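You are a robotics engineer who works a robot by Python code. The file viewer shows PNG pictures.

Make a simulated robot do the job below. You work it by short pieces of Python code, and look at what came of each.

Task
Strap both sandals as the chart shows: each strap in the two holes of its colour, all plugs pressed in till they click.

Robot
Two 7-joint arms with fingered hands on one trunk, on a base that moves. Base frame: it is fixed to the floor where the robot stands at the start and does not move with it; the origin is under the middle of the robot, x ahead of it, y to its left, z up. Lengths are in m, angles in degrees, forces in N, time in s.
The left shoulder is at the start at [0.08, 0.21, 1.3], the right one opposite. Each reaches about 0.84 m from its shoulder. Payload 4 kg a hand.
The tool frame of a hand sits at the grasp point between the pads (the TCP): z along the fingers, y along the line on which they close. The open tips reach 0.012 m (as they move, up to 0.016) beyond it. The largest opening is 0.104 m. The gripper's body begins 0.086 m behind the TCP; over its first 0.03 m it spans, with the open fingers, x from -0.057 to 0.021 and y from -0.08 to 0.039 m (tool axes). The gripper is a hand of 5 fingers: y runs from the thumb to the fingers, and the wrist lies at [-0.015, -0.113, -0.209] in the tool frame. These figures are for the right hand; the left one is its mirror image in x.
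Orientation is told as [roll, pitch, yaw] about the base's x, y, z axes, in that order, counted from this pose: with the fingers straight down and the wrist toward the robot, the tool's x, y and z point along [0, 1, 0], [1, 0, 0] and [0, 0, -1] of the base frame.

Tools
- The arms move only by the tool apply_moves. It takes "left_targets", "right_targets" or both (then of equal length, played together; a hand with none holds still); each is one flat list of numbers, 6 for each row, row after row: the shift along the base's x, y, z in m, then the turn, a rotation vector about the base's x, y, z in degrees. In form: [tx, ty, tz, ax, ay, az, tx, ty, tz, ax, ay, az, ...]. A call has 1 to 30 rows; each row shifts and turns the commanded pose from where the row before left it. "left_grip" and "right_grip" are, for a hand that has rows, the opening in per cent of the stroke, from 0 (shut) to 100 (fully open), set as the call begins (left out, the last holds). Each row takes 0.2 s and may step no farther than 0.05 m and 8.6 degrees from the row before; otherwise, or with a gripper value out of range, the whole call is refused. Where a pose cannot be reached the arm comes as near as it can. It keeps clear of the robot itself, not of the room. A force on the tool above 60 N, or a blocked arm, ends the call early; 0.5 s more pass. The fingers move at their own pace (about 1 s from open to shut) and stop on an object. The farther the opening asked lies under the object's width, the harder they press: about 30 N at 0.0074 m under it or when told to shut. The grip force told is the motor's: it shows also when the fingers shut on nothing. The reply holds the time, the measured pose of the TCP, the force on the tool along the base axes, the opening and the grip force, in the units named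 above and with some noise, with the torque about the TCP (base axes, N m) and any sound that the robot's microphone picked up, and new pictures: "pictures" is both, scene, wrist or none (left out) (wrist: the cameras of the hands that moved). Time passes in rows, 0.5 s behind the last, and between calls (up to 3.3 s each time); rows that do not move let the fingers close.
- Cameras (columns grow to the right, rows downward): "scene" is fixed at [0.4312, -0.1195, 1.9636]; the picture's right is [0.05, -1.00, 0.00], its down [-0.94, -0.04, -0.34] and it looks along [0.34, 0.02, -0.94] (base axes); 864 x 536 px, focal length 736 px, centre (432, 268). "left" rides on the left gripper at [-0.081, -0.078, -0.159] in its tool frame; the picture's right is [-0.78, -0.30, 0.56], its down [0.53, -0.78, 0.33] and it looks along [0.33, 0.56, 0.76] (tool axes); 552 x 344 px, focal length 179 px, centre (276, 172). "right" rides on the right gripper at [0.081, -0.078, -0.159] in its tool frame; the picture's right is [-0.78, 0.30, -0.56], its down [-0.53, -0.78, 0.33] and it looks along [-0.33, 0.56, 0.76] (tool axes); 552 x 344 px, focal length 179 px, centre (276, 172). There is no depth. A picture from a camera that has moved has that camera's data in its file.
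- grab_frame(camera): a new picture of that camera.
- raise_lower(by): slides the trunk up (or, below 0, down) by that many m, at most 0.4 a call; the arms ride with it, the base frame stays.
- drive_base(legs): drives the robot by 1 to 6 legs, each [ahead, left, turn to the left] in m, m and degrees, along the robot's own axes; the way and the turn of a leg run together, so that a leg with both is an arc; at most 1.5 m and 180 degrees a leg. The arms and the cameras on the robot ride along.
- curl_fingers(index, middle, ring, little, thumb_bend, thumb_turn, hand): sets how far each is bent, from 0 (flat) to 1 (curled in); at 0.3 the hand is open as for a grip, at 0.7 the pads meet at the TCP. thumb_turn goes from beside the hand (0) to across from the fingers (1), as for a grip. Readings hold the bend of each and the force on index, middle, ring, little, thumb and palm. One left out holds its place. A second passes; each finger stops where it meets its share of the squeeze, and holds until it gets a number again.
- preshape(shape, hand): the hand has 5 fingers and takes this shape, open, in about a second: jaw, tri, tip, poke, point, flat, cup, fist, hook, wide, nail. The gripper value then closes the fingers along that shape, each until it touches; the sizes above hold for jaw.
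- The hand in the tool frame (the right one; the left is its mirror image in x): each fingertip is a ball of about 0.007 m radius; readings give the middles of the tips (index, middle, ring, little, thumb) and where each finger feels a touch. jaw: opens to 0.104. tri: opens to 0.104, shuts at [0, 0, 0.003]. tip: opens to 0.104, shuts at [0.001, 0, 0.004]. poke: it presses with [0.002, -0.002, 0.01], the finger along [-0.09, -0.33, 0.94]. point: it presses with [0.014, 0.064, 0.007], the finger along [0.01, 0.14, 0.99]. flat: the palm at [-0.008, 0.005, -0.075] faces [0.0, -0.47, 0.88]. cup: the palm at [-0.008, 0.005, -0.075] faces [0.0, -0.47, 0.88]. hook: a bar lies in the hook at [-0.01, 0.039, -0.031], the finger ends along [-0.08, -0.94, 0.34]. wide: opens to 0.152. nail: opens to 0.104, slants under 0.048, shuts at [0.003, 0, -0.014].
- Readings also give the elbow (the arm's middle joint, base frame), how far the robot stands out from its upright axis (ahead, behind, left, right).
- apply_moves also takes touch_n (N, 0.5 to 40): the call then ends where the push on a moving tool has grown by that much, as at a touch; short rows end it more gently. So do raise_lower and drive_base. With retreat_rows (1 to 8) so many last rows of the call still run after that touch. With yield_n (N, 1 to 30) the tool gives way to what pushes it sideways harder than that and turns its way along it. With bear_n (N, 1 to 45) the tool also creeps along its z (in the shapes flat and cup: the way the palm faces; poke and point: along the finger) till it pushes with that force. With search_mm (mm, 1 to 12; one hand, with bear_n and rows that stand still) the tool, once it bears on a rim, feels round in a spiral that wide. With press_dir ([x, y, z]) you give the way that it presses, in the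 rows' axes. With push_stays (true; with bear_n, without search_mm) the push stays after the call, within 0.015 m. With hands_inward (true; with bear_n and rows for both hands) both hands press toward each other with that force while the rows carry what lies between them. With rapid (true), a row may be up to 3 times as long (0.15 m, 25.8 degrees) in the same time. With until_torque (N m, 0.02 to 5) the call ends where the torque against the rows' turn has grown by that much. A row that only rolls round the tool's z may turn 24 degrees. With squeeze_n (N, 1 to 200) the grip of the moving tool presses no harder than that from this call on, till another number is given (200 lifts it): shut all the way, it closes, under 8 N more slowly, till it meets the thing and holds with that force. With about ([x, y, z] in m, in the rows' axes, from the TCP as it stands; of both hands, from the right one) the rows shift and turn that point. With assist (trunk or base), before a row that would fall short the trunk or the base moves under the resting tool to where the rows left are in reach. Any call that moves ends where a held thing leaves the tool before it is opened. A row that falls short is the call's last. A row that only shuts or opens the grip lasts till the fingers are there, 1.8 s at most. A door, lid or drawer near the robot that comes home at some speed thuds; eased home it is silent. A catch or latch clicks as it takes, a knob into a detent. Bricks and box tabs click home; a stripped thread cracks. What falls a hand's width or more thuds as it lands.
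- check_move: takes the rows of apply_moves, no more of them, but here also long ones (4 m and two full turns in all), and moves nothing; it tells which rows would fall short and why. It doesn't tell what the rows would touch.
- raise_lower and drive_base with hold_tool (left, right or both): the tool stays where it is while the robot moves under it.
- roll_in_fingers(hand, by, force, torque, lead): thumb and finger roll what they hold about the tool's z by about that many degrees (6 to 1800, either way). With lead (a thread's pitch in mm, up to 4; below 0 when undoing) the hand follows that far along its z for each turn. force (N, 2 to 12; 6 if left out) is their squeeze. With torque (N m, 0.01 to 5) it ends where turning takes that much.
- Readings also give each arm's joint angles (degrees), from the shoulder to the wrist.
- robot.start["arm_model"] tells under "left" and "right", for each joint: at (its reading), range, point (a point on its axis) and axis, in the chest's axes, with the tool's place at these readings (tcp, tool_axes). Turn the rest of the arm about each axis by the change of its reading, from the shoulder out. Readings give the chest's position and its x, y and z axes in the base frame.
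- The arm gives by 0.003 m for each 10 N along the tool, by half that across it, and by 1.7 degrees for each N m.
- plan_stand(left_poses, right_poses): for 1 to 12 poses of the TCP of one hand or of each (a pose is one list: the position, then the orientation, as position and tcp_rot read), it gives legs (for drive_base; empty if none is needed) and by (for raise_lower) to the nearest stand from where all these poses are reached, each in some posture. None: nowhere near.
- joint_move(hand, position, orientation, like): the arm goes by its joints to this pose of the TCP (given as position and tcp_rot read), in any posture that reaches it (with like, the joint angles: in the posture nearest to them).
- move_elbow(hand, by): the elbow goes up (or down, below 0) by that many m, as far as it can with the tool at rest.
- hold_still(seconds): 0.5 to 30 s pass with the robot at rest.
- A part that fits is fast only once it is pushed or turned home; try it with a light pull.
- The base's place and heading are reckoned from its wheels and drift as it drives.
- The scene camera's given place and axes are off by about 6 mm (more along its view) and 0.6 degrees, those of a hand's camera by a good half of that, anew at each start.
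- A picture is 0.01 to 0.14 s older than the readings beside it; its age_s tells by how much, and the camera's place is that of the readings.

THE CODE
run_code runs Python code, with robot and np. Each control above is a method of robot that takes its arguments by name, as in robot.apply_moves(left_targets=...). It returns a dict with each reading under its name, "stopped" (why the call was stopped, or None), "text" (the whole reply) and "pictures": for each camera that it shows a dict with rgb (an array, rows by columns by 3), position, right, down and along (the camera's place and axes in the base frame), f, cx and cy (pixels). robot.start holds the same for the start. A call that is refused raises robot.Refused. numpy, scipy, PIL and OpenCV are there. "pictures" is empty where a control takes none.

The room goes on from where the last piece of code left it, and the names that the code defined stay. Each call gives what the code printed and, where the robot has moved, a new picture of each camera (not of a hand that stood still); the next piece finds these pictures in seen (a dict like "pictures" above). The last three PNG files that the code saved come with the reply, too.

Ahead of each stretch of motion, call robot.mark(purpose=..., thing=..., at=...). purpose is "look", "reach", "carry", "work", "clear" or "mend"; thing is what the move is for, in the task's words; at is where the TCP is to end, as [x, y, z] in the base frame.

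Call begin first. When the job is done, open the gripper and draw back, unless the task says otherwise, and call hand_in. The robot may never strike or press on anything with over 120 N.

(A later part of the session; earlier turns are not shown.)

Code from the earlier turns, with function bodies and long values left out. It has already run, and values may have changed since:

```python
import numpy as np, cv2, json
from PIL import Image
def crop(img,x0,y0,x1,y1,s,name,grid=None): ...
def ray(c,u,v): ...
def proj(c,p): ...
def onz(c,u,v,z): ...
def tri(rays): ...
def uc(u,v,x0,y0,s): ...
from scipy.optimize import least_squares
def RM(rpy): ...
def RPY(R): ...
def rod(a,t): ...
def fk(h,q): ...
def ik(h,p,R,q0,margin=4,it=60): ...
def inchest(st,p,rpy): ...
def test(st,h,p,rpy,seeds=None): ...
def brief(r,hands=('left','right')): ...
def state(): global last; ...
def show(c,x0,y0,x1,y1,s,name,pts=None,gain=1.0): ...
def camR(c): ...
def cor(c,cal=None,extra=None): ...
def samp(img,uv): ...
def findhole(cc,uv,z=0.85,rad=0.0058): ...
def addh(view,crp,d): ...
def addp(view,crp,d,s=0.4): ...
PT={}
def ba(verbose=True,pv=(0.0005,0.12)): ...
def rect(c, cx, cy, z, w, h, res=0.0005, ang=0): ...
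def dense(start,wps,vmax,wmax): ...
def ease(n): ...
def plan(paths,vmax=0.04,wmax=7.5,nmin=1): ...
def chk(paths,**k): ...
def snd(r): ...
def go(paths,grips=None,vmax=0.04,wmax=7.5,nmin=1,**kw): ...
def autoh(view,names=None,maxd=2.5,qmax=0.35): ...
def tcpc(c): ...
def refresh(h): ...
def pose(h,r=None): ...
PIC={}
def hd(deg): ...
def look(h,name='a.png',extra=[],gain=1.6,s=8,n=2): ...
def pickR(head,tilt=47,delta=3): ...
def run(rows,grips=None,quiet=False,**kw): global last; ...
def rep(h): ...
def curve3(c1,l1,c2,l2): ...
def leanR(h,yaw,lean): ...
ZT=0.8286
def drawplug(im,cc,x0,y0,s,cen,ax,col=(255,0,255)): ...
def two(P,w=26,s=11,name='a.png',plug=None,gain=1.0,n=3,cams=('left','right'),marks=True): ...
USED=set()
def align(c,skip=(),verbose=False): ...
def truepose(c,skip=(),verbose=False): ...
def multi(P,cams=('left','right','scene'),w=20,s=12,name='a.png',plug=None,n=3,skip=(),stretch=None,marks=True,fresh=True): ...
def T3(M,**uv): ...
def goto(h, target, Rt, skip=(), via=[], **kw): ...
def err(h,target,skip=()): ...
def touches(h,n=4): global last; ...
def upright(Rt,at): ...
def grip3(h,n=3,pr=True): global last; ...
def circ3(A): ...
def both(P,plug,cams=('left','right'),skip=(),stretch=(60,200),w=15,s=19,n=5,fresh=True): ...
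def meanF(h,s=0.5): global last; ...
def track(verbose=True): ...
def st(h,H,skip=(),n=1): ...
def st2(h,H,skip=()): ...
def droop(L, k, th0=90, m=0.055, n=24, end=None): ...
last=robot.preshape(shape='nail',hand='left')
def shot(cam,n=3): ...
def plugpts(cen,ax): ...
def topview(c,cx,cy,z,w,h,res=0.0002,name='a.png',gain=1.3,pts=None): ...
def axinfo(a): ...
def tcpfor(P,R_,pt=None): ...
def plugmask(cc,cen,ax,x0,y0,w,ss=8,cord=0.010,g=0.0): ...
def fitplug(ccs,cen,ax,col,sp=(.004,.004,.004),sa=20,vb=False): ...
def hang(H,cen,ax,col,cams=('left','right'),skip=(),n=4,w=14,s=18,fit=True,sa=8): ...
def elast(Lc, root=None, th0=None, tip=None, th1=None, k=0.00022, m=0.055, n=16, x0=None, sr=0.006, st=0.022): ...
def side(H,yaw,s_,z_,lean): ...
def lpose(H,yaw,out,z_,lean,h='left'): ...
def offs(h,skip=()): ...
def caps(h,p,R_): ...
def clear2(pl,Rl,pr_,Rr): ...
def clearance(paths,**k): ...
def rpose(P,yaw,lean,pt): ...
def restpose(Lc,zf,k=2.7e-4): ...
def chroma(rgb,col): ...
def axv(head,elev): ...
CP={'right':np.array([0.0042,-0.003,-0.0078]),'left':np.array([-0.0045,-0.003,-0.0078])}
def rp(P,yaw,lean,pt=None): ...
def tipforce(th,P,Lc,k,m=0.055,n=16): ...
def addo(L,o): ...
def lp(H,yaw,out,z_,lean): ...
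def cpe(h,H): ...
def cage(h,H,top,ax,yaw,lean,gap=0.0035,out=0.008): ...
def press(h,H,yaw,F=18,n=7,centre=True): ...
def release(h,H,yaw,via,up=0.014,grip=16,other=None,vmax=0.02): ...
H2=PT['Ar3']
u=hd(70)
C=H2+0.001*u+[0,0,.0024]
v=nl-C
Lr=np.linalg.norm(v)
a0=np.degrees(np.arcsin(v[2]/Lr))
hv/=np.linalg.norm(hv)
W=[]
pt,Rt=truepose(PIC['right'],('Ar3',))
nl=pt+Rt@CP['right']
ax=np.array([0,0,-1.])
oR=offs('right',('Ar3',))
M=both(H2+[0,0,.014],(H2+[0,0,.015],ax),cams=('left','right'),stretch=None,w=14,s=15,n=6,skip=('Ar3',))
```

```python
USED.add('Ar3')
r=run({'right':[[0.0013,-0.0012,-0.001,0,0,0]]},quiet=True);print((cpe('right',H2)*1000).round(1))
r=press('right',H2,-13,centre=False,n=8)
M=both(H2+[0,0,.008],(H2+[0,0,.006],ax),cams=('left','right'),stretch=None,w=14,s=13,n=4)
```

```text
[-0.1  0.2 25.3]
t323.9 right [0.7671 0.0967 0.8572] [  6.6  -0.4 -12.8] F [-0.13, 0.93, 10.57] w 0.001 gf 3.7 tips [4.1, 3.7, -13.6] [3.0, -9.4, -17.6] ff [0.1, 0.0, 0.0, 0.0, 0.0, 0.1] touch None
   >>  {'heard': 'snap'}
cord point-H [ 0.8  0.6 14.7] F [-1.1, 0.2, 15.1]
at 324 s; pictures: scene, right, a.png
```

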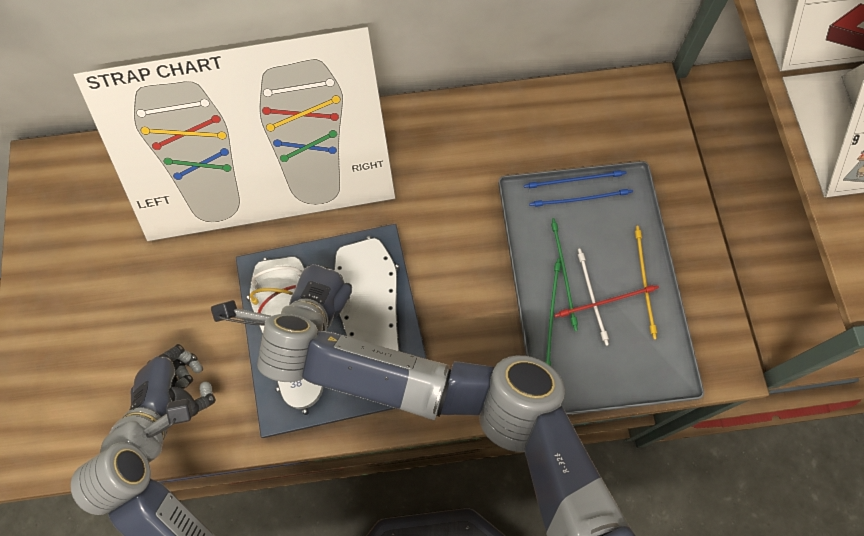

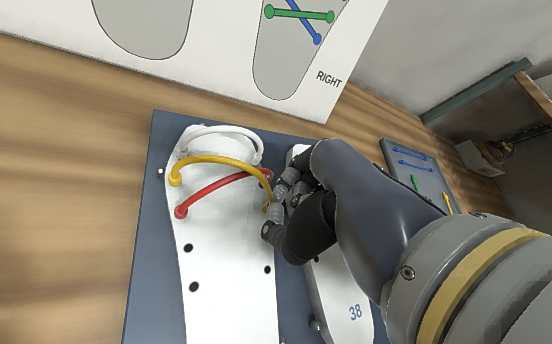

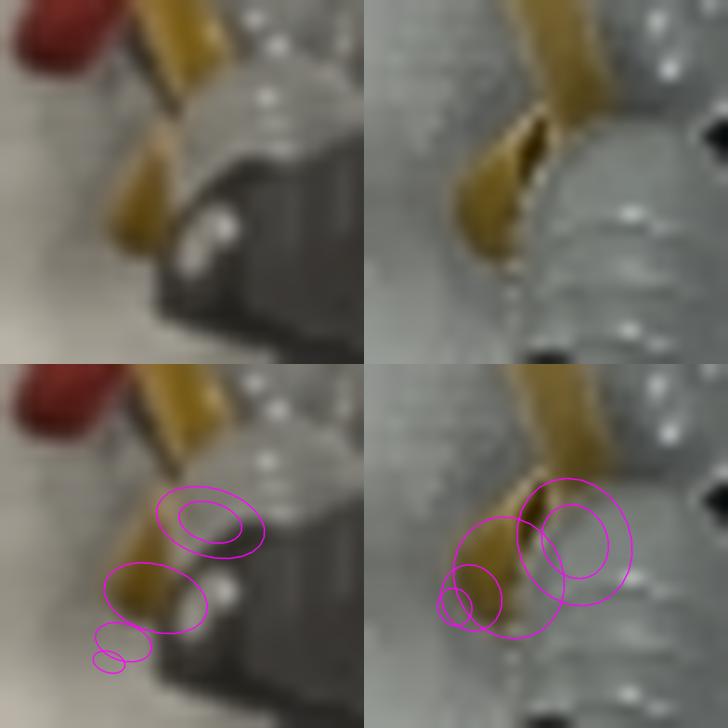

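```python
c,_=shot('scene',8);cs=cor(c)
TV=topview(c,1.0,-0.33,ZT+.001,0.24,0.14,res=0.0002)
```

```text
at 324 s; pictures: a.png
```

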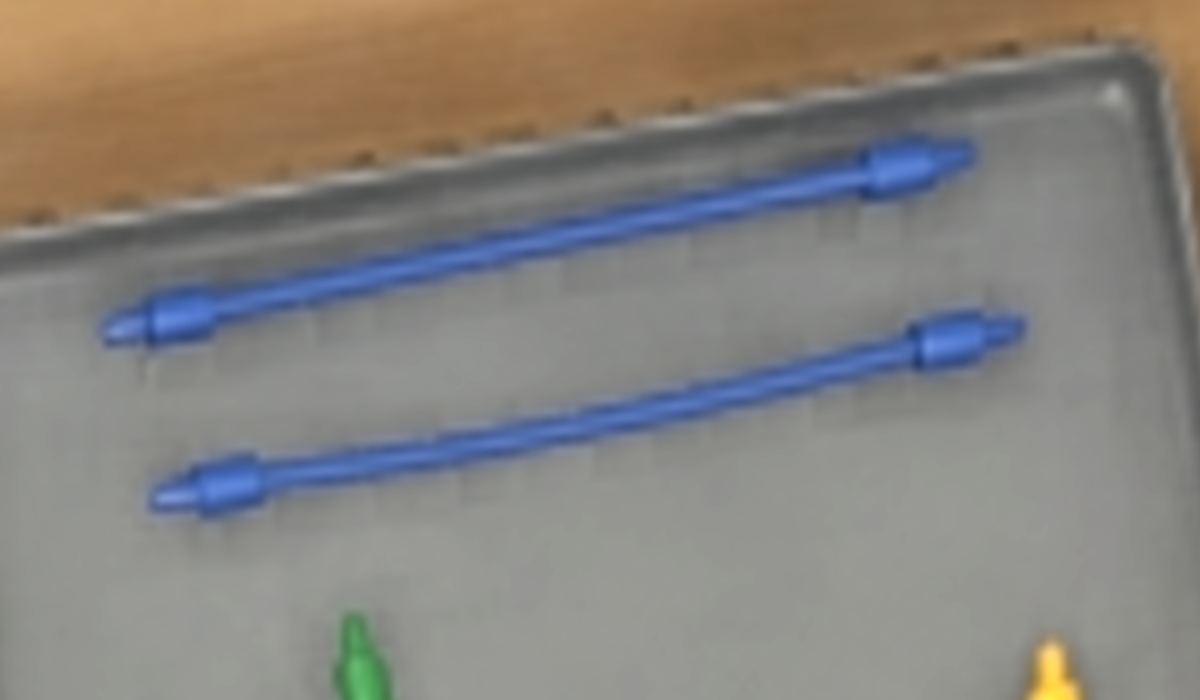

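```python
def prepick(ts,head,tilt=42,pitch=0):
    ax=axv(head,-2);Rg=pickR(head,tilt,pitch);tg=ts-0.004*ax;return tg-Rg@CP['right'],Rg,ax
ts=TV(915,347);print(ts)
pg,Rg,ax=prepick(ts,-79,42,0)
for pt_ in(4,-4):
    Rq=pickR(-79,42,pt_);print(pt_,'index side height change',(Rq@np.array([0,.03,0]))[2].round(4))
pl=release('right',H2,-13,[],up=0.015)
pitch=4 if (pickR(-79,42,4)@np.array([0,.03,0]))[2]>0 else -4
pg,Rg,ax=prepick(ts,-79,42,pitch)
path={'right':pl+[(np.array([.80,-.08,.93]),RM([-8,0,-5])),(pg+[-0.04,0.03,0.06],RM([-36,0,9])),(pg+[0,0,0.03],Rg),(pg+[0,0,0.015],Rg)]}
chk(path)
robot.mark(purpose='reach',thing='blue strap in the tray (cord behind the right plug)',at=pg.tolist())
r=go(path,grips={'right':13},vmax=0.04)
cen=ts+.006*ax
M=both(cen,(cen,ax),cams=('right',),stretch=(0,200),w=22,s=12)
track()
```

```text
[ 1.0006 -0.393   0.8296]
4 index side height change 0.0021
-4 index side height change -0.0021
pull: cord point-H [-0.7 -0.5 20.7] F [-1.2, 0.6, 0.8]
right 17 rows; model err 0.0 q end [ 32.  66. -84.  47.  11. -54.  27.] elbow [ 0.6  -0.44  1.05]
every row is in reach
right fingertips at the last pose, as now bent (base frame): [[1.006, -0.385, 0.848], [0.992, -0.37, 0.887], [0.991, -0.378, 0.902], [0.989, -0.382, 0.914], [0.993, -0.388, 0.85]]
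t328.7 right [ 1.0052 -0.3959  0.8394] [-41.8  -4.1  11.1] F [0.0, -0.3, 0.0] w 0.0147 gf 0.1 tips [3.4, 14.2, -14.1] [2.3, -15.4, -17.1] ff [0.0, 0.0, 0.1, 0.0, 0.0, 0.0] touch None
A 4 holes; shift [-0.6  2.1] turn -0.15; B 10 holes; shift [-0.  0.] turn -0.01;
at 329 s; pictures: scene, right, a.png
```

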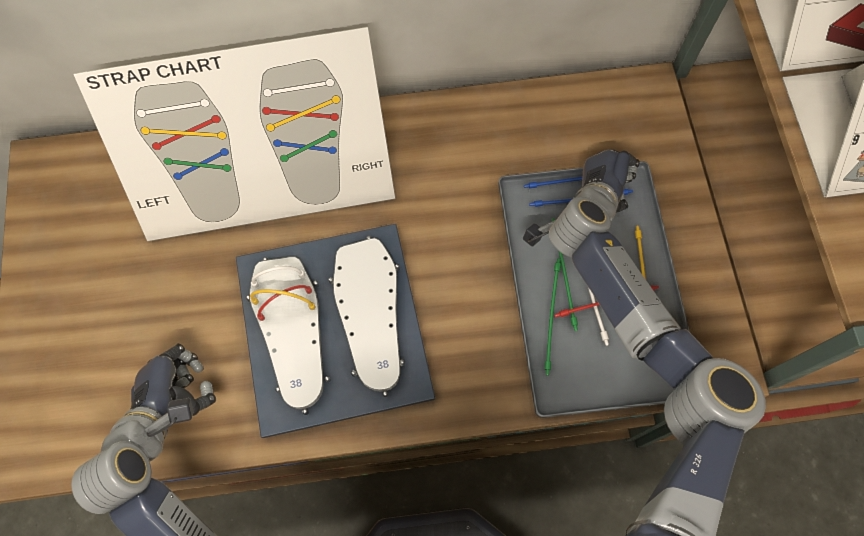

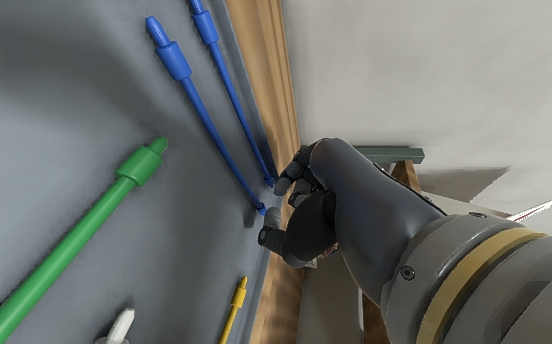

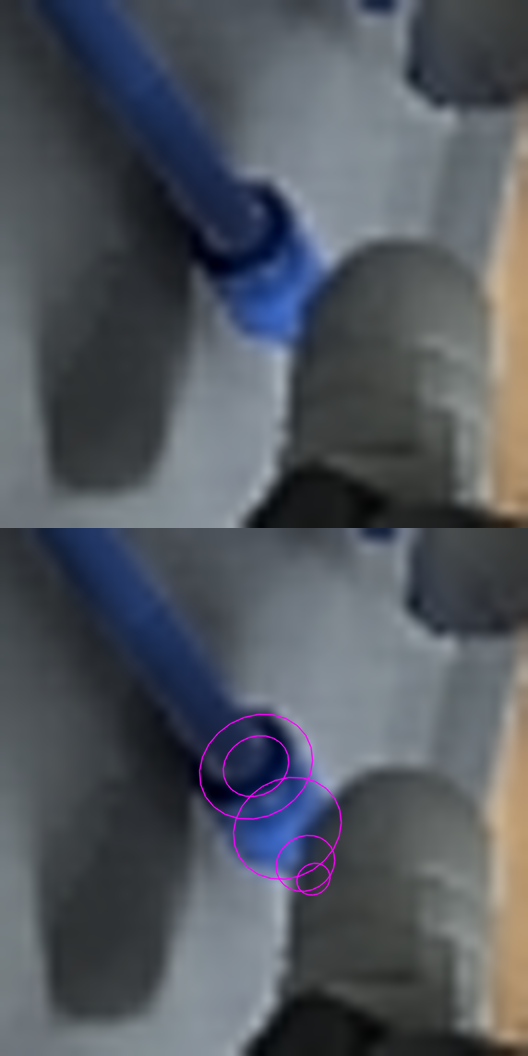

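```python
def pinch(M,uv,ts,ax,Rg,gap=0.0036):
    top,e=tri([ray(M['right'],*uc(*uv,*M['right']['crop'])),ray(cs,*proj(cs,ts))]);print('top',top,e)
    tg=top-gap*ax;pg=tg-Rg@CP['right']
    r=go({'right':[(pg+[0,0,.004],Rg),(pg,Rg)]},vmax=0.005,touch_n=2.0,quiet=True)
    refresh('right');p,Rc=pose('right');e=p+Rc@CP['right']-tg;print('pinch-target',(e*1000).round(1),'along',round(e@ax*1000,1),last['right_contact_force'],last['right_finger forces'])
    return top,tg,e
top,tg,e=pinch(M,(240,230),ts,ax,Rg)
cen=top+.006*ax
M=both(cen,(cen,ax),cams=('right',),stretch=(0,200),w=22,s=10)
```

```text
top [ 1.0015 -0.3935  0.8277] [0.0, 0.0]
pinch-target [-0.6 -1.9  1.3] along 1.7 [0.1, -0.2, 0.8] [0.0, 0.0, 0.0, 0.1, 0.0, 0.0]
at 330 s; pictures: scene, right, a.png
```

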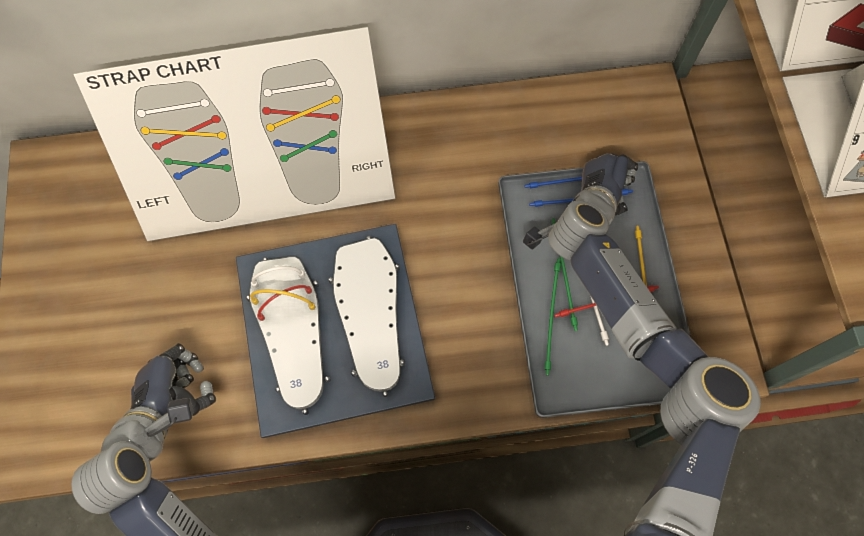

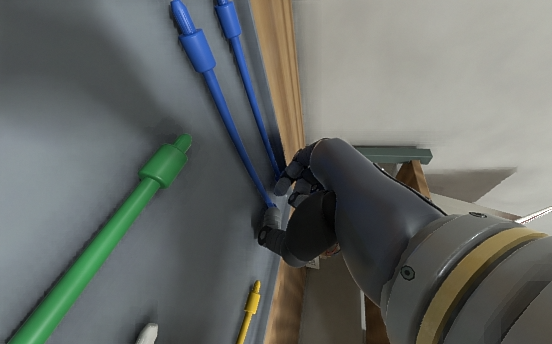

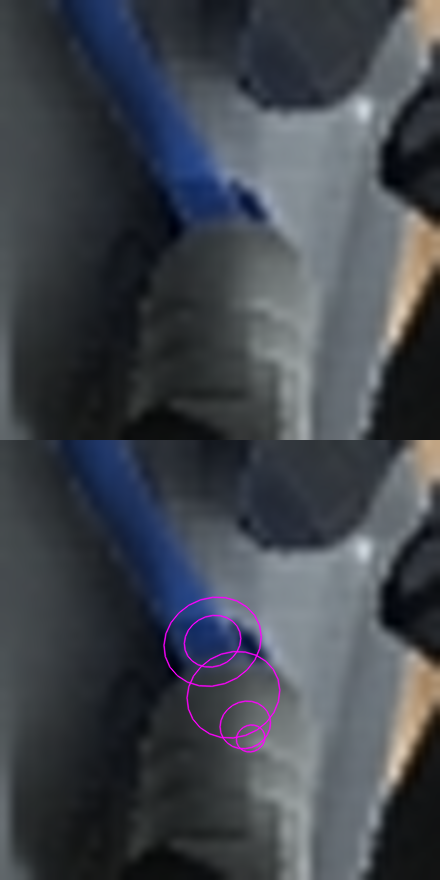

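```python
r=run({'right':[[0,0,-0.0008,0,0,0]]+[[0]*6]*2},grips={'right':0},squeeze_n=3.5)
H=PT['Al5'];H2=PT['Ar4'];print(np.linalg.norm(H-H2),np.degrees(np.arctan2(*(H-H2)[[1,0]])))
robot.mark(purpose='carry',thing='blue strap (lower plug over left sandal outer hole 5)',at=(H-0.065*hd(123)+[0,0,.15]).tolist())
r=run({'right':[[0,0.001,0.006,0,0,0],[0,0.002,0.009,0,0,0],[-0.001,0.004,0.012,0,0,0],[-0.001,0.005,0.012,0,0,0]]})
yw=33
pathR=[rp([.992,-.35,.925],11,-42),rp([.98,-.315,.985],13,-40),rp([.93,-.24,1.03],18,-35),rp([.76,-.02,1.045],30,-25),rp(H-0.062*hd(90+yw)+[0,0,.185],yw,-22),rp(H-0.062*hd(90+yw)+[0,0,.158],yw,-22)]
path={'right':pathR}
chk(path,vmax=.032);cl=clearance(path,vmax=.032);c2=clear2(*pose('left'),*rp(H-0.058*hd(90+yw)+[0,0,.125],yw,-22));print(cl,c2)
```

```text
t332.1 right [ 1.0068 -0.3975  0.8252] [-42.3  -4.   11.1] F [-0.01, 0.06, 0.8] w 0.0 gf 3.0 tips [4.0, 4.7, -12.0] [2.5, -10.8, -13.7] ff [0.7, 0.0, 0.1, 0.0, 0.5, 0.1] touch [[7.9, 0.5, -5.0], None, None, None, [-0.8, -4.7, -6.7]]
0.07119436675815191 128.8245656611827
t333.4 right [ 1.0043 -0.3856  0.8661] [-42.3  -4.   11. ] F [0.2, -0.3, 0.0] w 0.0 gf 2.3 tips [4.0, 4.7, -12.0] [2.5, -10.8, -13.7] ff [0.1, 0.0, 0.1, 0.0, 0.3, 0.0] touch [None, None, None, None, [-1.2, -4.9, -6.2]]
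right 22 rows; model err 0.0 q end [-15.  92. -87.  67.  48. -90.  51.] elbow [ 0.63 -0.21  1.18]
every row is in reach
right fingertips at the last pose, as now bent (base frame): [[0.73, 0.103, 1.012], [0.72, 0.102, 1.054], [0.726, 0.09, 1.068], [0.73, 0.082, 1.078], [0.718, 0.095, 1.014]]
[0.487 0.48  0.468 0.45  0.434 0.415 0.392 0.365 0.338 0.311 0.284 0.256 0.229 0.202 0.177 0.153 0.13  0.108 0.08  0.054 0.04  0.029 0.012] -0.014569243775811633
at 333 s; pictures: scene, right
```

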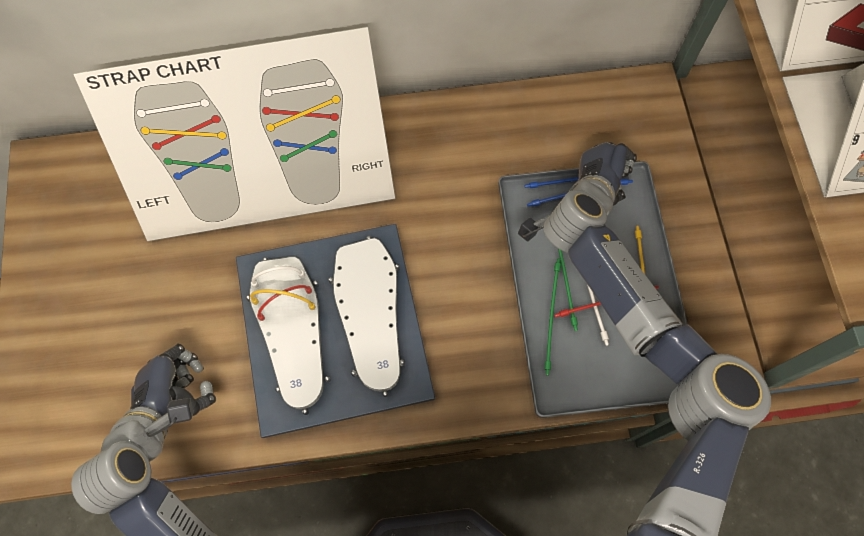

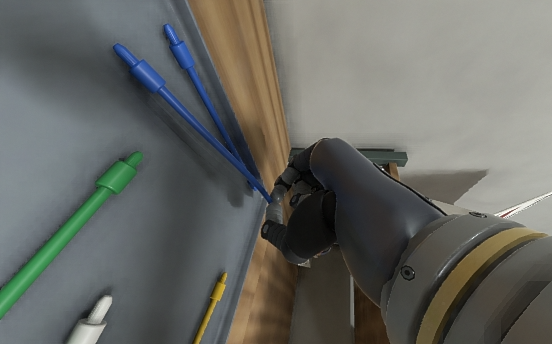

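```python
pathR=[rp([.992,-.35,.925],11,-42),rp([.975,-.315,.985],13,-40),rp([.92,-.245,1.03],18,-35),rp([.76,-.02,1.04],30,-23),rp(H-0.062*hd(90+yw)+[0,0,.18],yw,-18),rp(H-0.062*hd(90+yw)+[0,0,.155],yw,-18)]
SB=lp(H,33,0.128,0.03,33)
path={'right':pathR,'left':[SB]}
chk(path,vmax=.032);cl=clearance(path,vmax=.032);c2=clear2(*SB,*rp(H-0.058*hd(90+yw)+[0,0,.122],yw,-18));print(cl.min(),c2)
if cl.min()>0.02 and c2>0.01:
    r=go(path,vmax=.032)
    M=multi(H+[0,0,0.04],cams=('left','right'),w=40,s=6,n=3,marks=False)
```

```text
right 22 rows; model err 0.0 q end [-13.  91. -85.  69.  49. -88.  52.] elbow [ 0.64 -0.22  1.18]
left 22 rows; model err 0.0 q end [ 34.   8.   6. 111.  36. -86.   2.] elbow [0.3  0.11 0.88]
every row is in reach
left fingertips at the last pose, as now bent (base frame): [[0.637, 0.271, 0.886], [0.606, 0.285, 0.909], [0.593, 0.298, 0.905], [0.585, 0.309, 0.905], [0.61, 0.255, 0.887]]
right fingertips at the last pose, as now bent (base frame): [[0.73, 0.104, 1.009], [0.722, 0.1, 1.052], [0.728, 0.087, 1.064], [0.732, 0.078, 1.074], [0.718, 0.095, 1.011]]
0.049 0.02724502316327268
t338.8 right [0.7291 0.0972 1.0005] [-18.    0.1  32.9] F [0.5, 0.0, 0.3] w 0.0 gf 3.3 tips [4.0, 4.7, -12.0] [2.5, -10.8, -13.7] ff [0.0, 0.0, 0.0, 0.0, 0.7, 0.0] touch [None, None, None, None, [-0.3, -5.5, -6.1]]
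t338.8 left [0.6282 0.26   0.871 ] [-33.2  -0.2  33. ] F [-0.5, 0.3, 0.3] w 0.0154 gf 0.2 tips [-2.6, 15.5, -12.4] [-3.6, -15.3, -14.6] ff [0.1, 0.0, 0.1, 0.1, 0.0, 0.0] touch None
at 340 s; pictures: scene, right, left, a.png
```

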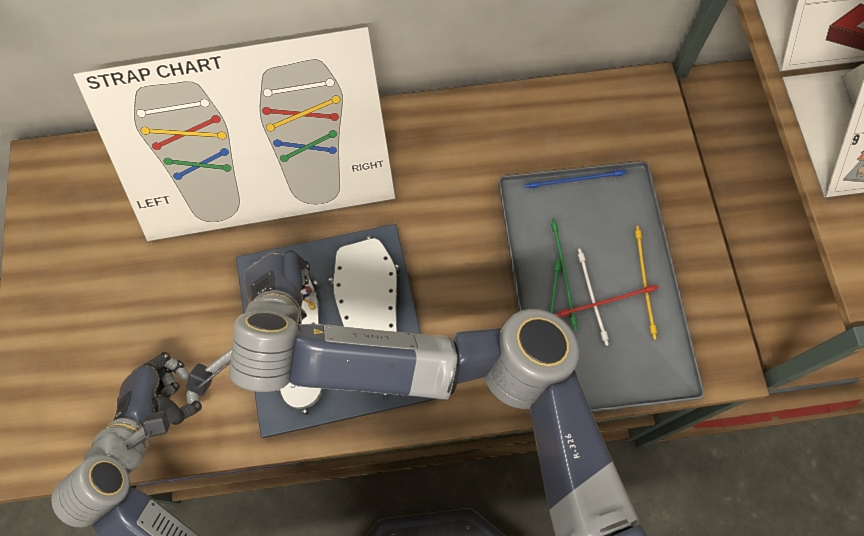

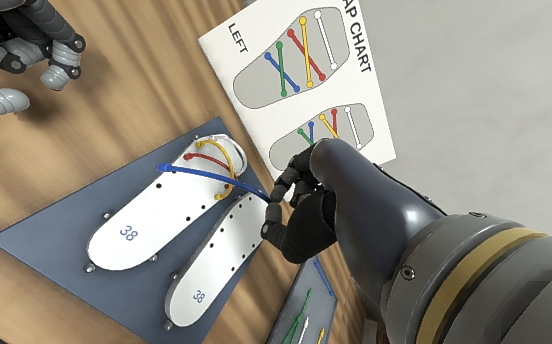

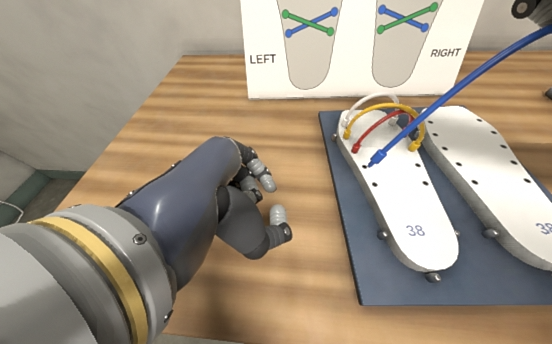

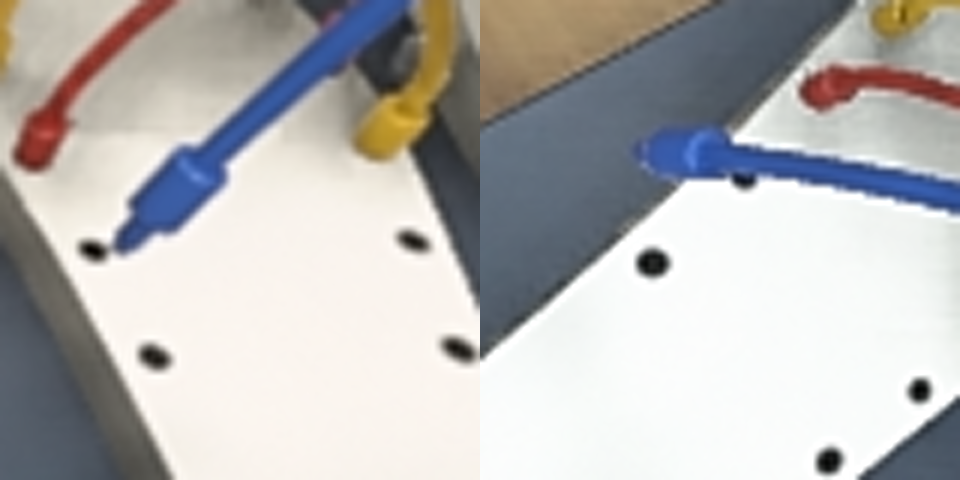

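```python
def lower_to(H,M,col,yw,skip,**uv):
    q,e=T3(M,**uv);cen,ax=fitplug([M['left'],M['right']],q,axv(90+yw,-76),col,vb=True,sa=10)
    print(cen,axinfo(ax),'tip-H',((cen+.016*ax-H)*1000).round(1))
    pt,Rt=truepose(PIC['right']);print('lower-pinch',cen-pt-Rt@CP['right'])
    return cen,ax
def bring(H,cen,ax,col,skip,dl=0):
    d=H-0.003*ax-(cen+.016*ax);p,Rc=pose('right')
    r=go({'right':[(p+d*[.85,.85,.5],Rc),(p+d,Rc)]},vmax=0.012)
    return hang(H,cen+(pose('right')[0]-p),ax,col,skip=skip,s=14)
cen,ax=lower_to(H,M,'blue',yw,('Al5',),left=(178,192),right=(690,152))
if ax[2]<-np.sin(np.radians(71)): cen,ax,M=bring(H,cen,ax,'blue',('Al5',))
```

```text
grow [-1.13 -0.53] cost 149.0
[0.6854 0.1696 0.9081] heading 106 elev -76 tip-H [-6.9 21.9 41.5]
lower-pinch [-0.0382  0.0696 -0.0978]
t341.0 right [0.7382 0.0727 0.9593] [-18.    0.2  32.9] F [-0.2, -0.4, -0.4] w 0.0 gf 2.4 tips [4.0, 4.7, -12.0] [2.5, -10.8, -13.7] ff [0.0, 0.1, 0.0, 0.0, 0.8, 0.0] touch [None, None, None, None, [-0.9, -5.3, -6.2]]
grow [-1.32 -0.77] cost 144.0
[0.6929 0.1493 0.8689] heading 116 elev -70 tip-H [-0.7  2.7  2.9] top [ 2.6 -4.  23.6]
at 342 s; pictures: scene, right, a.png
```

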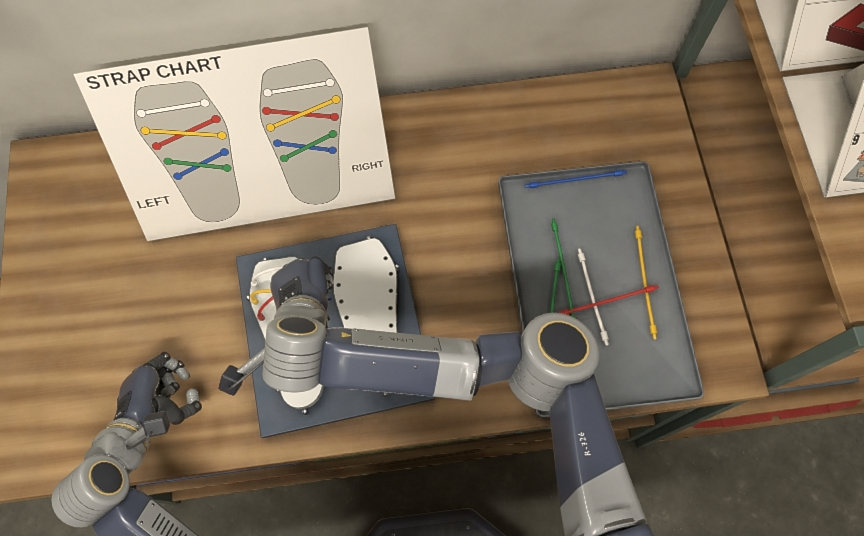

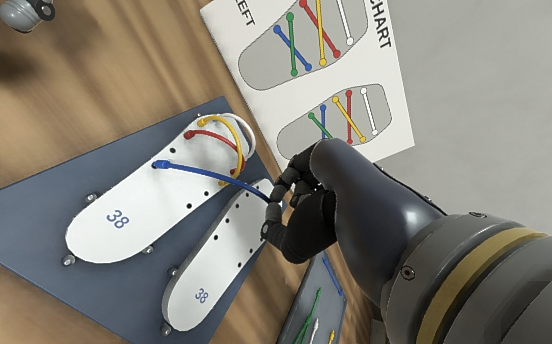

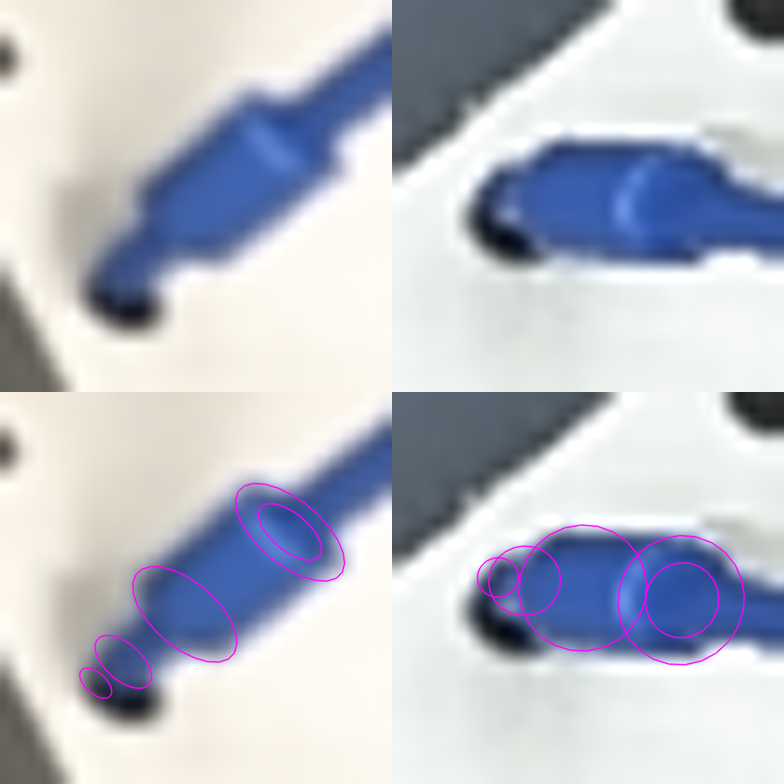

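```python
def hangfit(Lc,off,drop,ang):
    def f(x):
        th,P,Mr=elast(Lc+x[2]*1e-3,np.zeros(2),x[0],k=x[1]*1e-4,sr=1e-4);c_=P[-2]+.006*np.array([np.cos(th[-1]),np.sin(th[-1])])
        return [(c_[0]-off)*1e3,(c_[1]+drop)*1e3,(np.degrees(th[-1])-ang)/2,(x[1]-3)/.7,x[2]/3]
    s=least_squares(f,[15,3,0.],diff_step=None,jac=lambda x:np.array([(np.array(f(x+e))-np.array(f(x-e)))/(2*e.sum()) for e in np.diag([1,.1,.5])]).T,max_nfev=8)
    print('th0,k,dL',s.x.round(2),np.round(s.fun,1));return s.x[0],s.x[1]*1e-4,Lc+s.x[2]*1e-3
def scan(H,th_l,k,Lc,yawR,yawL,leanL,cands,head=None):
    for s_,z_,ln in cands:
        th,P,Mr=elast(Lc,np.array([s_,z_]),th_l+ln,tip=np.array([0,0.]),k=k,sr=1e-4);F=tipforce(th,P,Lc,k)
        print(s_,z_,ln,'tip ang',np.degrees(th[-1]).round(1),'M',round(Mr*1e3,2),'F',F.round(3),'ratio',round(-F[0]/F[1],2),'clear',clear2(*lp(H,yawL,0,.014,leanL),*rp(H+s_*hd(head or yawR+90)+[0,0,z_],yawR,ln)).round(3))
pt,Rt=truepose(PIC['right'],('Al5',));nl=pt+Rt@CP['right'];v=cen-nl;print(v,np.degrees(np.arctan2(v[1],v[0])))
th0,kk,Lc=hangfit(0.134,np.linalg.norm(v[:2]),-v[2],-71)
scan(H,th0+18,kk,Lc,33,33,6,[(-.083,.112,-18),(-.075,.110,-18),(-.07,.108,-18),(-.075,.10,-5),(-.08,.092,5),(-.085,.085,10),(-.085,.08,15),(-.09,.075,15),(-.09,.07,20),(-.095,.075,10),(-.08,.09,20),(-.10,.06,15)],head=119)
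```

```text
[-0.0392  0.0734 -0.0966] 118.12867937423442
th0,k,dL [19.78  3.08 -0.07] [ 0.   0.  -0.1  0.1 -0. ]
-0.083 0.112 -18 tip ang -77.4 M -2.84 F [-0.007  0.013] ratio 0.56 clear -0.048
-0.075 0.11 -18 tip ang -88.0 M -2.31 F [-0.014  0.03 ] ratio 0.47 clear -0.047
-0.07 0.108 -18 tip ang -94.7 M -2.05 F [-0.016  0.038] ratio 0.42 clear -0.046
-0.075 0.1 -5 tip ang -91.7 M -2.39 F [-0.016  0.031] ratio 0.53 clear -0.033
-0.08 0.092 5 tip ang -88.6 M -2.54 F [-0.017  0.028] ratio 0.62 clear -0.01
-0.085 0.085 10 tip ang -85.9 M -2.46 F [-0.019  0.028] ratio 0.66 clear 0.0
-0.085 0.08 15 tip ang -86.5 M -2.42 F [-0.02   0.029] ratio 0.7 clear 0.008
-0.09 0.075 15 tip ang -83.7 M -2.2 F [-0.022  0.032] ratio 0.7 clear 0.01
-0.09 0.07 20 tip ang -83.7 M -2.18 F [-0.023  0.031] ratio 0.75 clear 0.007
-0.095 0.075 10 tip ang -80.4 M -2.01 F [-0.023  0.034] ratio 0.69 clear 0.008
-0.08 0.09 20 tip ang -84.3 M -3.45 F [-0.012  0.009] ratio 1.37 clear 0.012
-0.1 0.06 15 tip ang -78.2 M -1.54 F [-0.03   0.038] ratio 0.78 clear -0.006
at 342 s; pictures: none, as the robot has not moved
```

```python
for yl,ll in((0,8),(-15,8),(0,14)):
    print('left yaw',yl,'lean',ll)
    for s_,z_,ln in [(-.075,.108,-12),(-.075,.103,-8),(-.078,.098,-2),(-.08,.092,5),(-.085,.085,5)]:
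        print('  ',s_,z_,ln,[clear2(*lp(H,yl,0,.014,ll),*rp(H+s_*hd(yr+86)+[0,0,z_],yr,ln)).round(3) for yr in(33,45,55)])
print(chk({'left':[lp(H,-10,0,.02,10)]}))
```

```text
left yaw 0 lean 8
   -0.075 0.108 -12 [np.float64(-0.01), np.float64(0.008), np.float64(0.004)]
   -0.075 0.103 -8 [np.float64(-0.0), np.float64(0.008), np.float64(0.007)]
   -0.078 0.098 -2 [np.float64(0.014), np.float64(0.013), np.float64(0.016)]
   -0.08 0.092 5 [np.float64(0.016), np.float64(0.021), np.float64(0.028)]
   -0.085 0.085 5 [np.float64(0.01), np.float64(0.017), np.float64(0.026)]
left yaw -15 lean 8
   -0.075 0.108 -12 [np.float64(0.007), np.float64(0.004), np.float64(0.006)]
   -0.075 0.103 -8 [np.float64(0.007), np.float64(0.008), np.float64(0.012)]
   -0.078 0.098 -2 [np.float64(0.013), np.float64(0.019), np.float64(0.026)]
   -0.08 0.092 5 [np.float64(0.023), np.float64(0.033), np.float64(0.034)]
   -0.085 0.085 5 [np.float64(0.019), np.float64(0.031), np.float64(0.035)]
left yaw 0 lean 14
   -0.075 0.108 -12 [np.float64(0.005), np.float64(-0.001), np.float64(-0.001)]
   -0.075 0.103 -8 [np.float64(0.004), np.float64(0.001), np.float64(0.003)]
   -0.078 0.098 -2 [np.float64(0.006), np.float64(0.009), np.float64(0.015)]
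   -0.08 0.092 5 [np.float64(0.013), np.float64(0.022), np.float64(0.03)]
   -0.085 0.085 5 [np.float64(0.009), np.float64(0.019), np.float64(0.029)]
left 8 rows; model err 0.0 q end [ 17.  22.  -5. 100.  27. -92. -19.] elbow [0.36 0.14 0.89]
every row is in reach
left fingertips at the last pose, as now bent (base frame): [[0.707, 0.149, 0.878], [0.693, 0.169, 0.91], [0.692, 0.187, 0.914], [0.693, 0.199, 0.919], [0.677, 0.155, 0.88]]
None
at 342 s; pictures: scene
```

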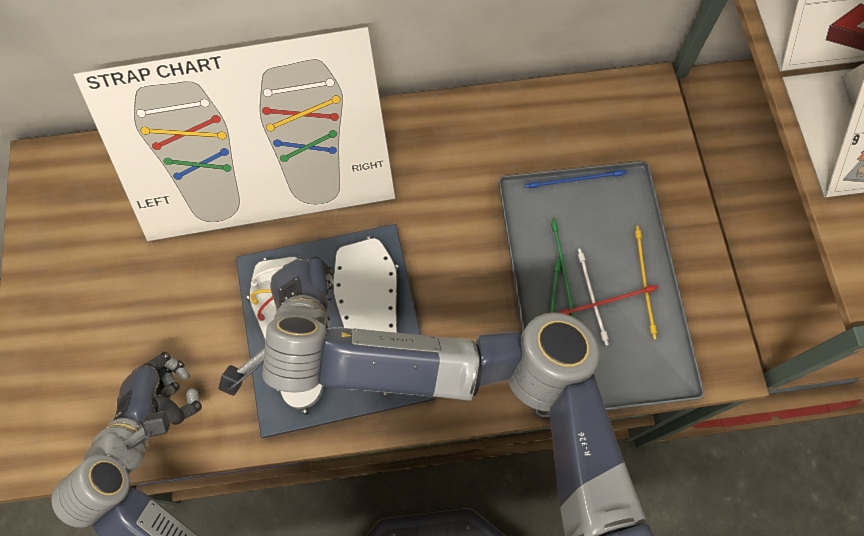

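```python
r=run({'right':[[0.0006,-0.0026,-0.0008,0,0,0],[0,0,-0.0025,0,0,0],[-0.0008,0.0015,-0.0017,0,0,0]]},quiet=True)
USED.add('Al5')
oR=offs('right');oL=offs('left');print(oR*1000,oL*1000)
path={'right':addo([rp(H-.077*hd(119)+[0,0,.108],33,-16),rp(H-.077*hd(121)+[0,0,.101],35,-7),rp(H-.080*hd(124)+[0,0,.093],39,4)],oR),'left':addo([lp(H,18,.09,.032,26),lp(H,2,.024,.029,9)],oL)}
cl=clearance(path,vmax=0.02,wmax=5);print(cl,clear2(*lp(H,2,0,.026,6),*path['right'][-1]))
robot.mark(purpose='reach',thing='blue strap plug in left sandal, outer hole 5',at=lp(H,2,0,.025,6)[0].tolist())
if cl.min()>0.008:
    r=go(path,vmax=0.02,wmax=5)
    cen,ax,M=hang(H,H+[0,0,0.016],np.array([0,0,-1.]),'blue',s=14)
```

```text
[ 0.6372  0.8056 -1.4986] [ 1.54    0.4822 -0.3362]
[0.049 0.04  0.034 0.032 0.03  0.023 0.016 0.01  0.007 0.006] 0.005672836618282093
at 343 s; pictures: scene, right
```

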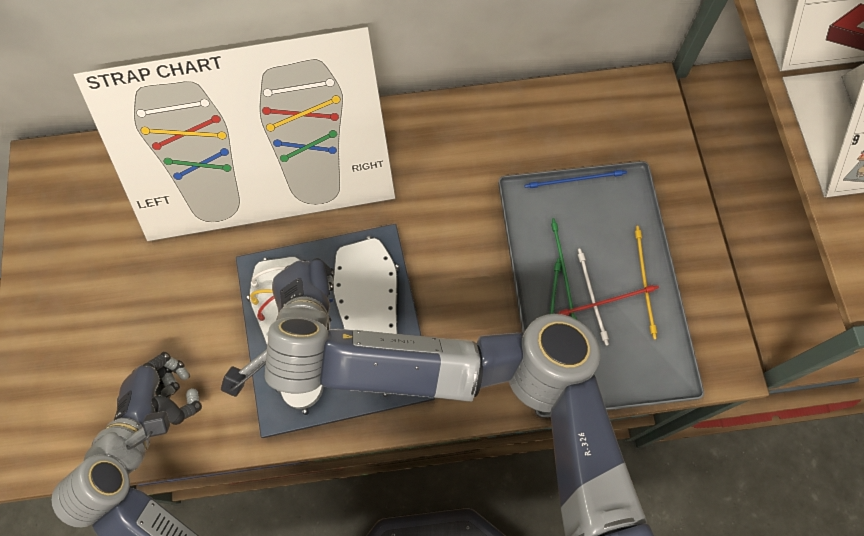

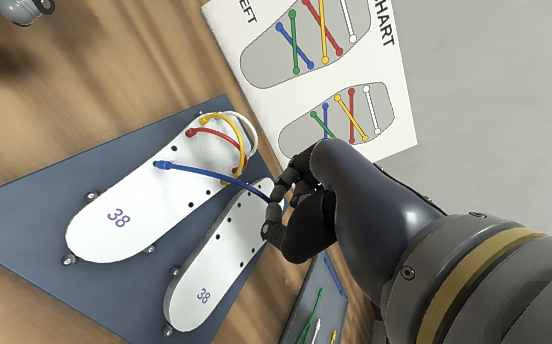

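```python
c_,_=shot('scene',2);cq=cor(c_);ims=[]
for h in('left','right'):
    p,R_=pose(h);cp=caps(h,p,R_);m=1 if h=='right' else -1
    oc=p+R_@np.array([m*.081,-.078,-.159]);uv=proj(cq,oc);x0,y0=int(uv[0])-35,int(uv[1])-35
    im=show(c_,x0,y0,x0+70,y0+70,6,None,proj(cq,np.array([oc])),gain=1.3)
    for a0,a1,r_ in cp[:1]:
        q=(proj(cq,a0)-[x0,y0])*6;cv2.circle(im,tuple(int(t) for t in q),int(r_*736/((a0-cq['position'])@cq['along'])*6),(0,255,255),1)
    ims.append(im)
Image.fromarray(np.hstack(ims)).save('a.png')
def clear3(pl,Rl,pr_,Rr):
    t=np.linspace(0,1,7)[:,None];o=[]
    for i,(a0,a1,ra) in enumerate(caps('left',pl,Rl)):
        for j,(b0,b1,rb) in enumerate(caps('right',pr_,Rr)):
            A=a0+(a1-a0)*t;B=b0+(b1-b0)*t;o.append((round(np.linalg.norm(A[:,None]-B[None],axis=2).min()-ra-rb,3),i,j))
    return sorted(o)[:4]
print(clear3(*lp(H,2,0,.026,6),*path['right'][-1]))
```

```text
[(np.float64(0.006), 0, 0), (np.float64(0.022), 1, 0), (np.float64(0.027), 0, 1), (np.float64(0.031), 2, 0)]
at 343 s; pictures: a.png
```

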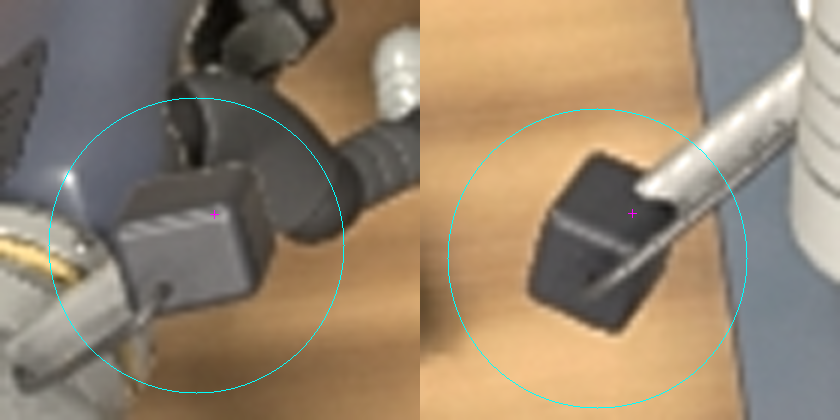

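```python
def caps(h,p,R_):
    m=1 if h=='right' else -1;T=lambda x,y,z:p+R_@np.array([m*x,y,z])
    return [(T(.085,-.085,-.168),T(.085,-.085,-.168),.0205),(T(.081,-.088,-.178),T(0,-.11,-.2),.012),(T(-.015,-.113,-.209),T(-.015,-.113,-.209),.055),(T(-.017,-.01,-.085),T(-.017,-.08,-.17),.042),(T(-.015,.03,-.07),T(0,.03,-.025),.02),(T(0,-.04,-.07),T(0,-.035,-.02),.015)]
cl=clearance(path,vmax=0.02,wmax=5);print(cl)
r=go(path,vmax=0.02,wmax=5)
cen,ax,M=hang(H,H+[0,0,0.016],np.array([0,0,-1.]),'blue',s=14)
```

```text
[0.069 0.06  0.054 0.052 0.05  0.043 0.036 0.03  0.026 0.026]
t345.6 right [0.74   0.0827 0.9371] [ 4.4 -0.1 38.7] F [-0.2, 0.5, 1.1] w 0.0 gf 3.2 tips [4.0, 4.7, -12.0] [2.5, -10.8, -13.7] ff [0.0, 0.0, 0.0, 0.1, 0.9, 0.0] touch [None, None, None, None, [-0.8, -5.9, -6.0]]
t345.6 left [0.6924 0.1772 0.8724] [-9.  -0.   2.2] F [-0.3, 0.6, -0.4] w 0.0154 gf 0.1 tips [-2.6, 15.5, -12.4] [-3.6, -15.3, -14.6] ff [0.0, 0.0, 0.1, 0.1, 0.0, 0.0] touch None
grow [-1.61 -1.42] cost 149.0
[0.6905 0.1501 0.8664] heading 89 elev -82 tip-H [-0.7  0.9 -0.4] top [-0.8 -2.2 21.3]
at 346 s; pictures: scene, right, left, a.png
```

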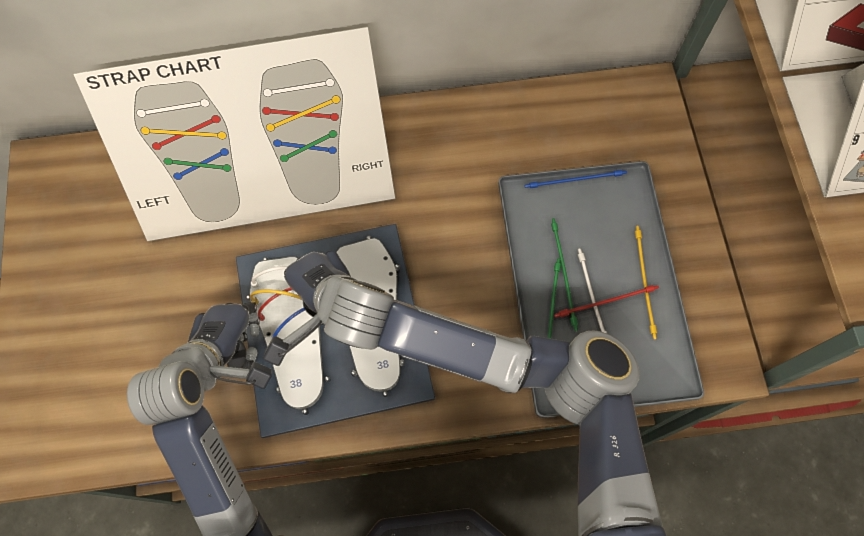

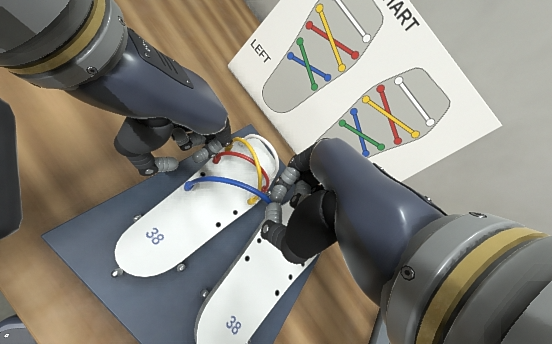

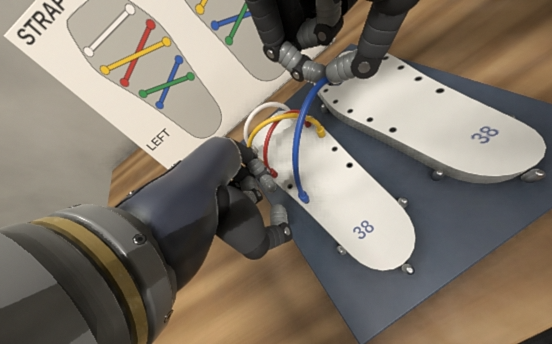

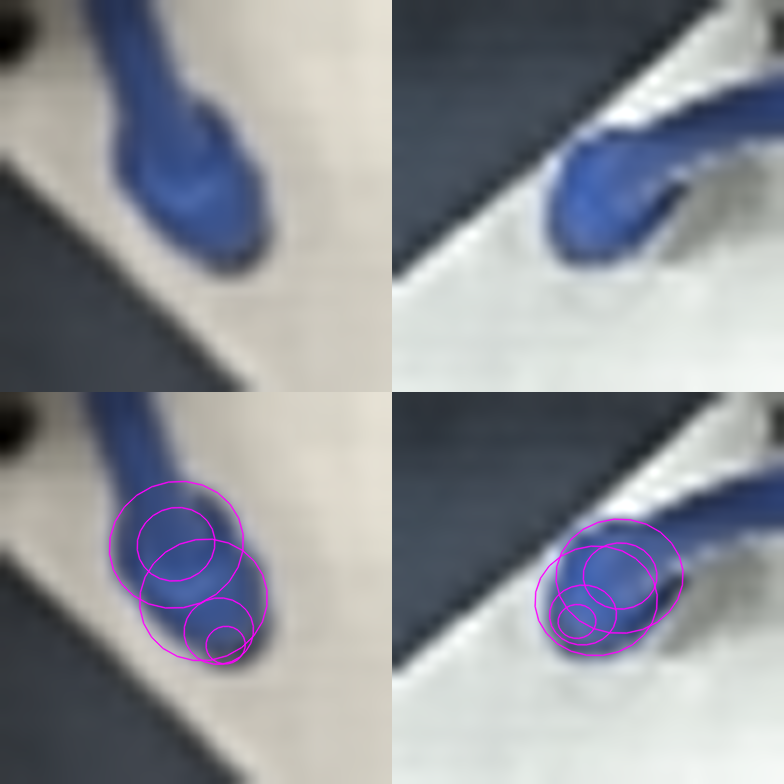

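```python
def press(h,H,yaw,F=18,n=8,centre=True,outb=0.0008):
    if centre:
        od=hd(yaw+(90 if h=='left' else -90));e=cpe(h,H);d=-e-0.0007*hd(yaw)+outb*od;d[2]=-0.0006
        if np.linalg.norm(d[:2])>0.0008: run({h:[np.r_[d,0,0,0]]},quiet=True);print('centred',(cpe(h,H)*1000).round(1))
    r=run({h:[[0]*6]*n},bear_n=F,press_dir=[0,0,-1]);print('cord point-H',(cpe(h,H)*1000).round(1),'F',last[h+'_contact_force']);return r
cage('left',H,cen-.006*ax+[0,0,.0003],ax,2,6)
robot.mark(purpose='work',thing='blue strap plug, left sandal outer hole 5 (press till it clicks)',at=lp(H,2,0,.013,6)[0].tolist())
r=press('left',H,2)
cen,ax,M=hang(H,H+[0,0,.006],np.array([0,0,-1.]),'blue',s=11,fit=False)
```

```text
open: cord point-H [-0.9 -3.3 25.6] wanted [-0.8 -2.7 25.1] [-0.6, -0.8, 0.4]
t348.5 left [0.6938 0.1517 0.869 ] [-6.2  0.2  2.1] F [0.07, 0.1, 0.46] w 0.0001 gf 3.4 tips [-3.7, 4.6, -12.9] [-3.8, -10.1, -14.9] ff [0.0, 0.0, 0.1, 0.1, 0.1, 0.0] touch None
shut: cord point-H [-0.7 -3.2 25.7]
centred [ 0.1  0.1 24.9]
t351.1 left [0.6932 0.1555 0.8558] [-6.2 -0.5  2.1] F [-0.61, 0.03, 9.4] w 0.0033 gf 2.8 tips [-4.0, 5.3, -15.2] [-2.4, -11.4, -17.3] ff [1.5, 0.1, 0.0, 0.0, 6.5, 0.1] touch [[-4.2, 0.9, -8.8], None, None, None, [0.2, -5.1, -9.0]]
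   >>  {'heard': 'snap'}
cord point-H [ 0.1  0.6 12.3] F [-1.6, -0.1, 17.0]
[0.6913 0.1515 0.857 ] heading 0 elev -90 tip-H [  0.   0. -10.] top [ 0.  0. 12.]
at 351 s; pictures: scene, left, a.png
```

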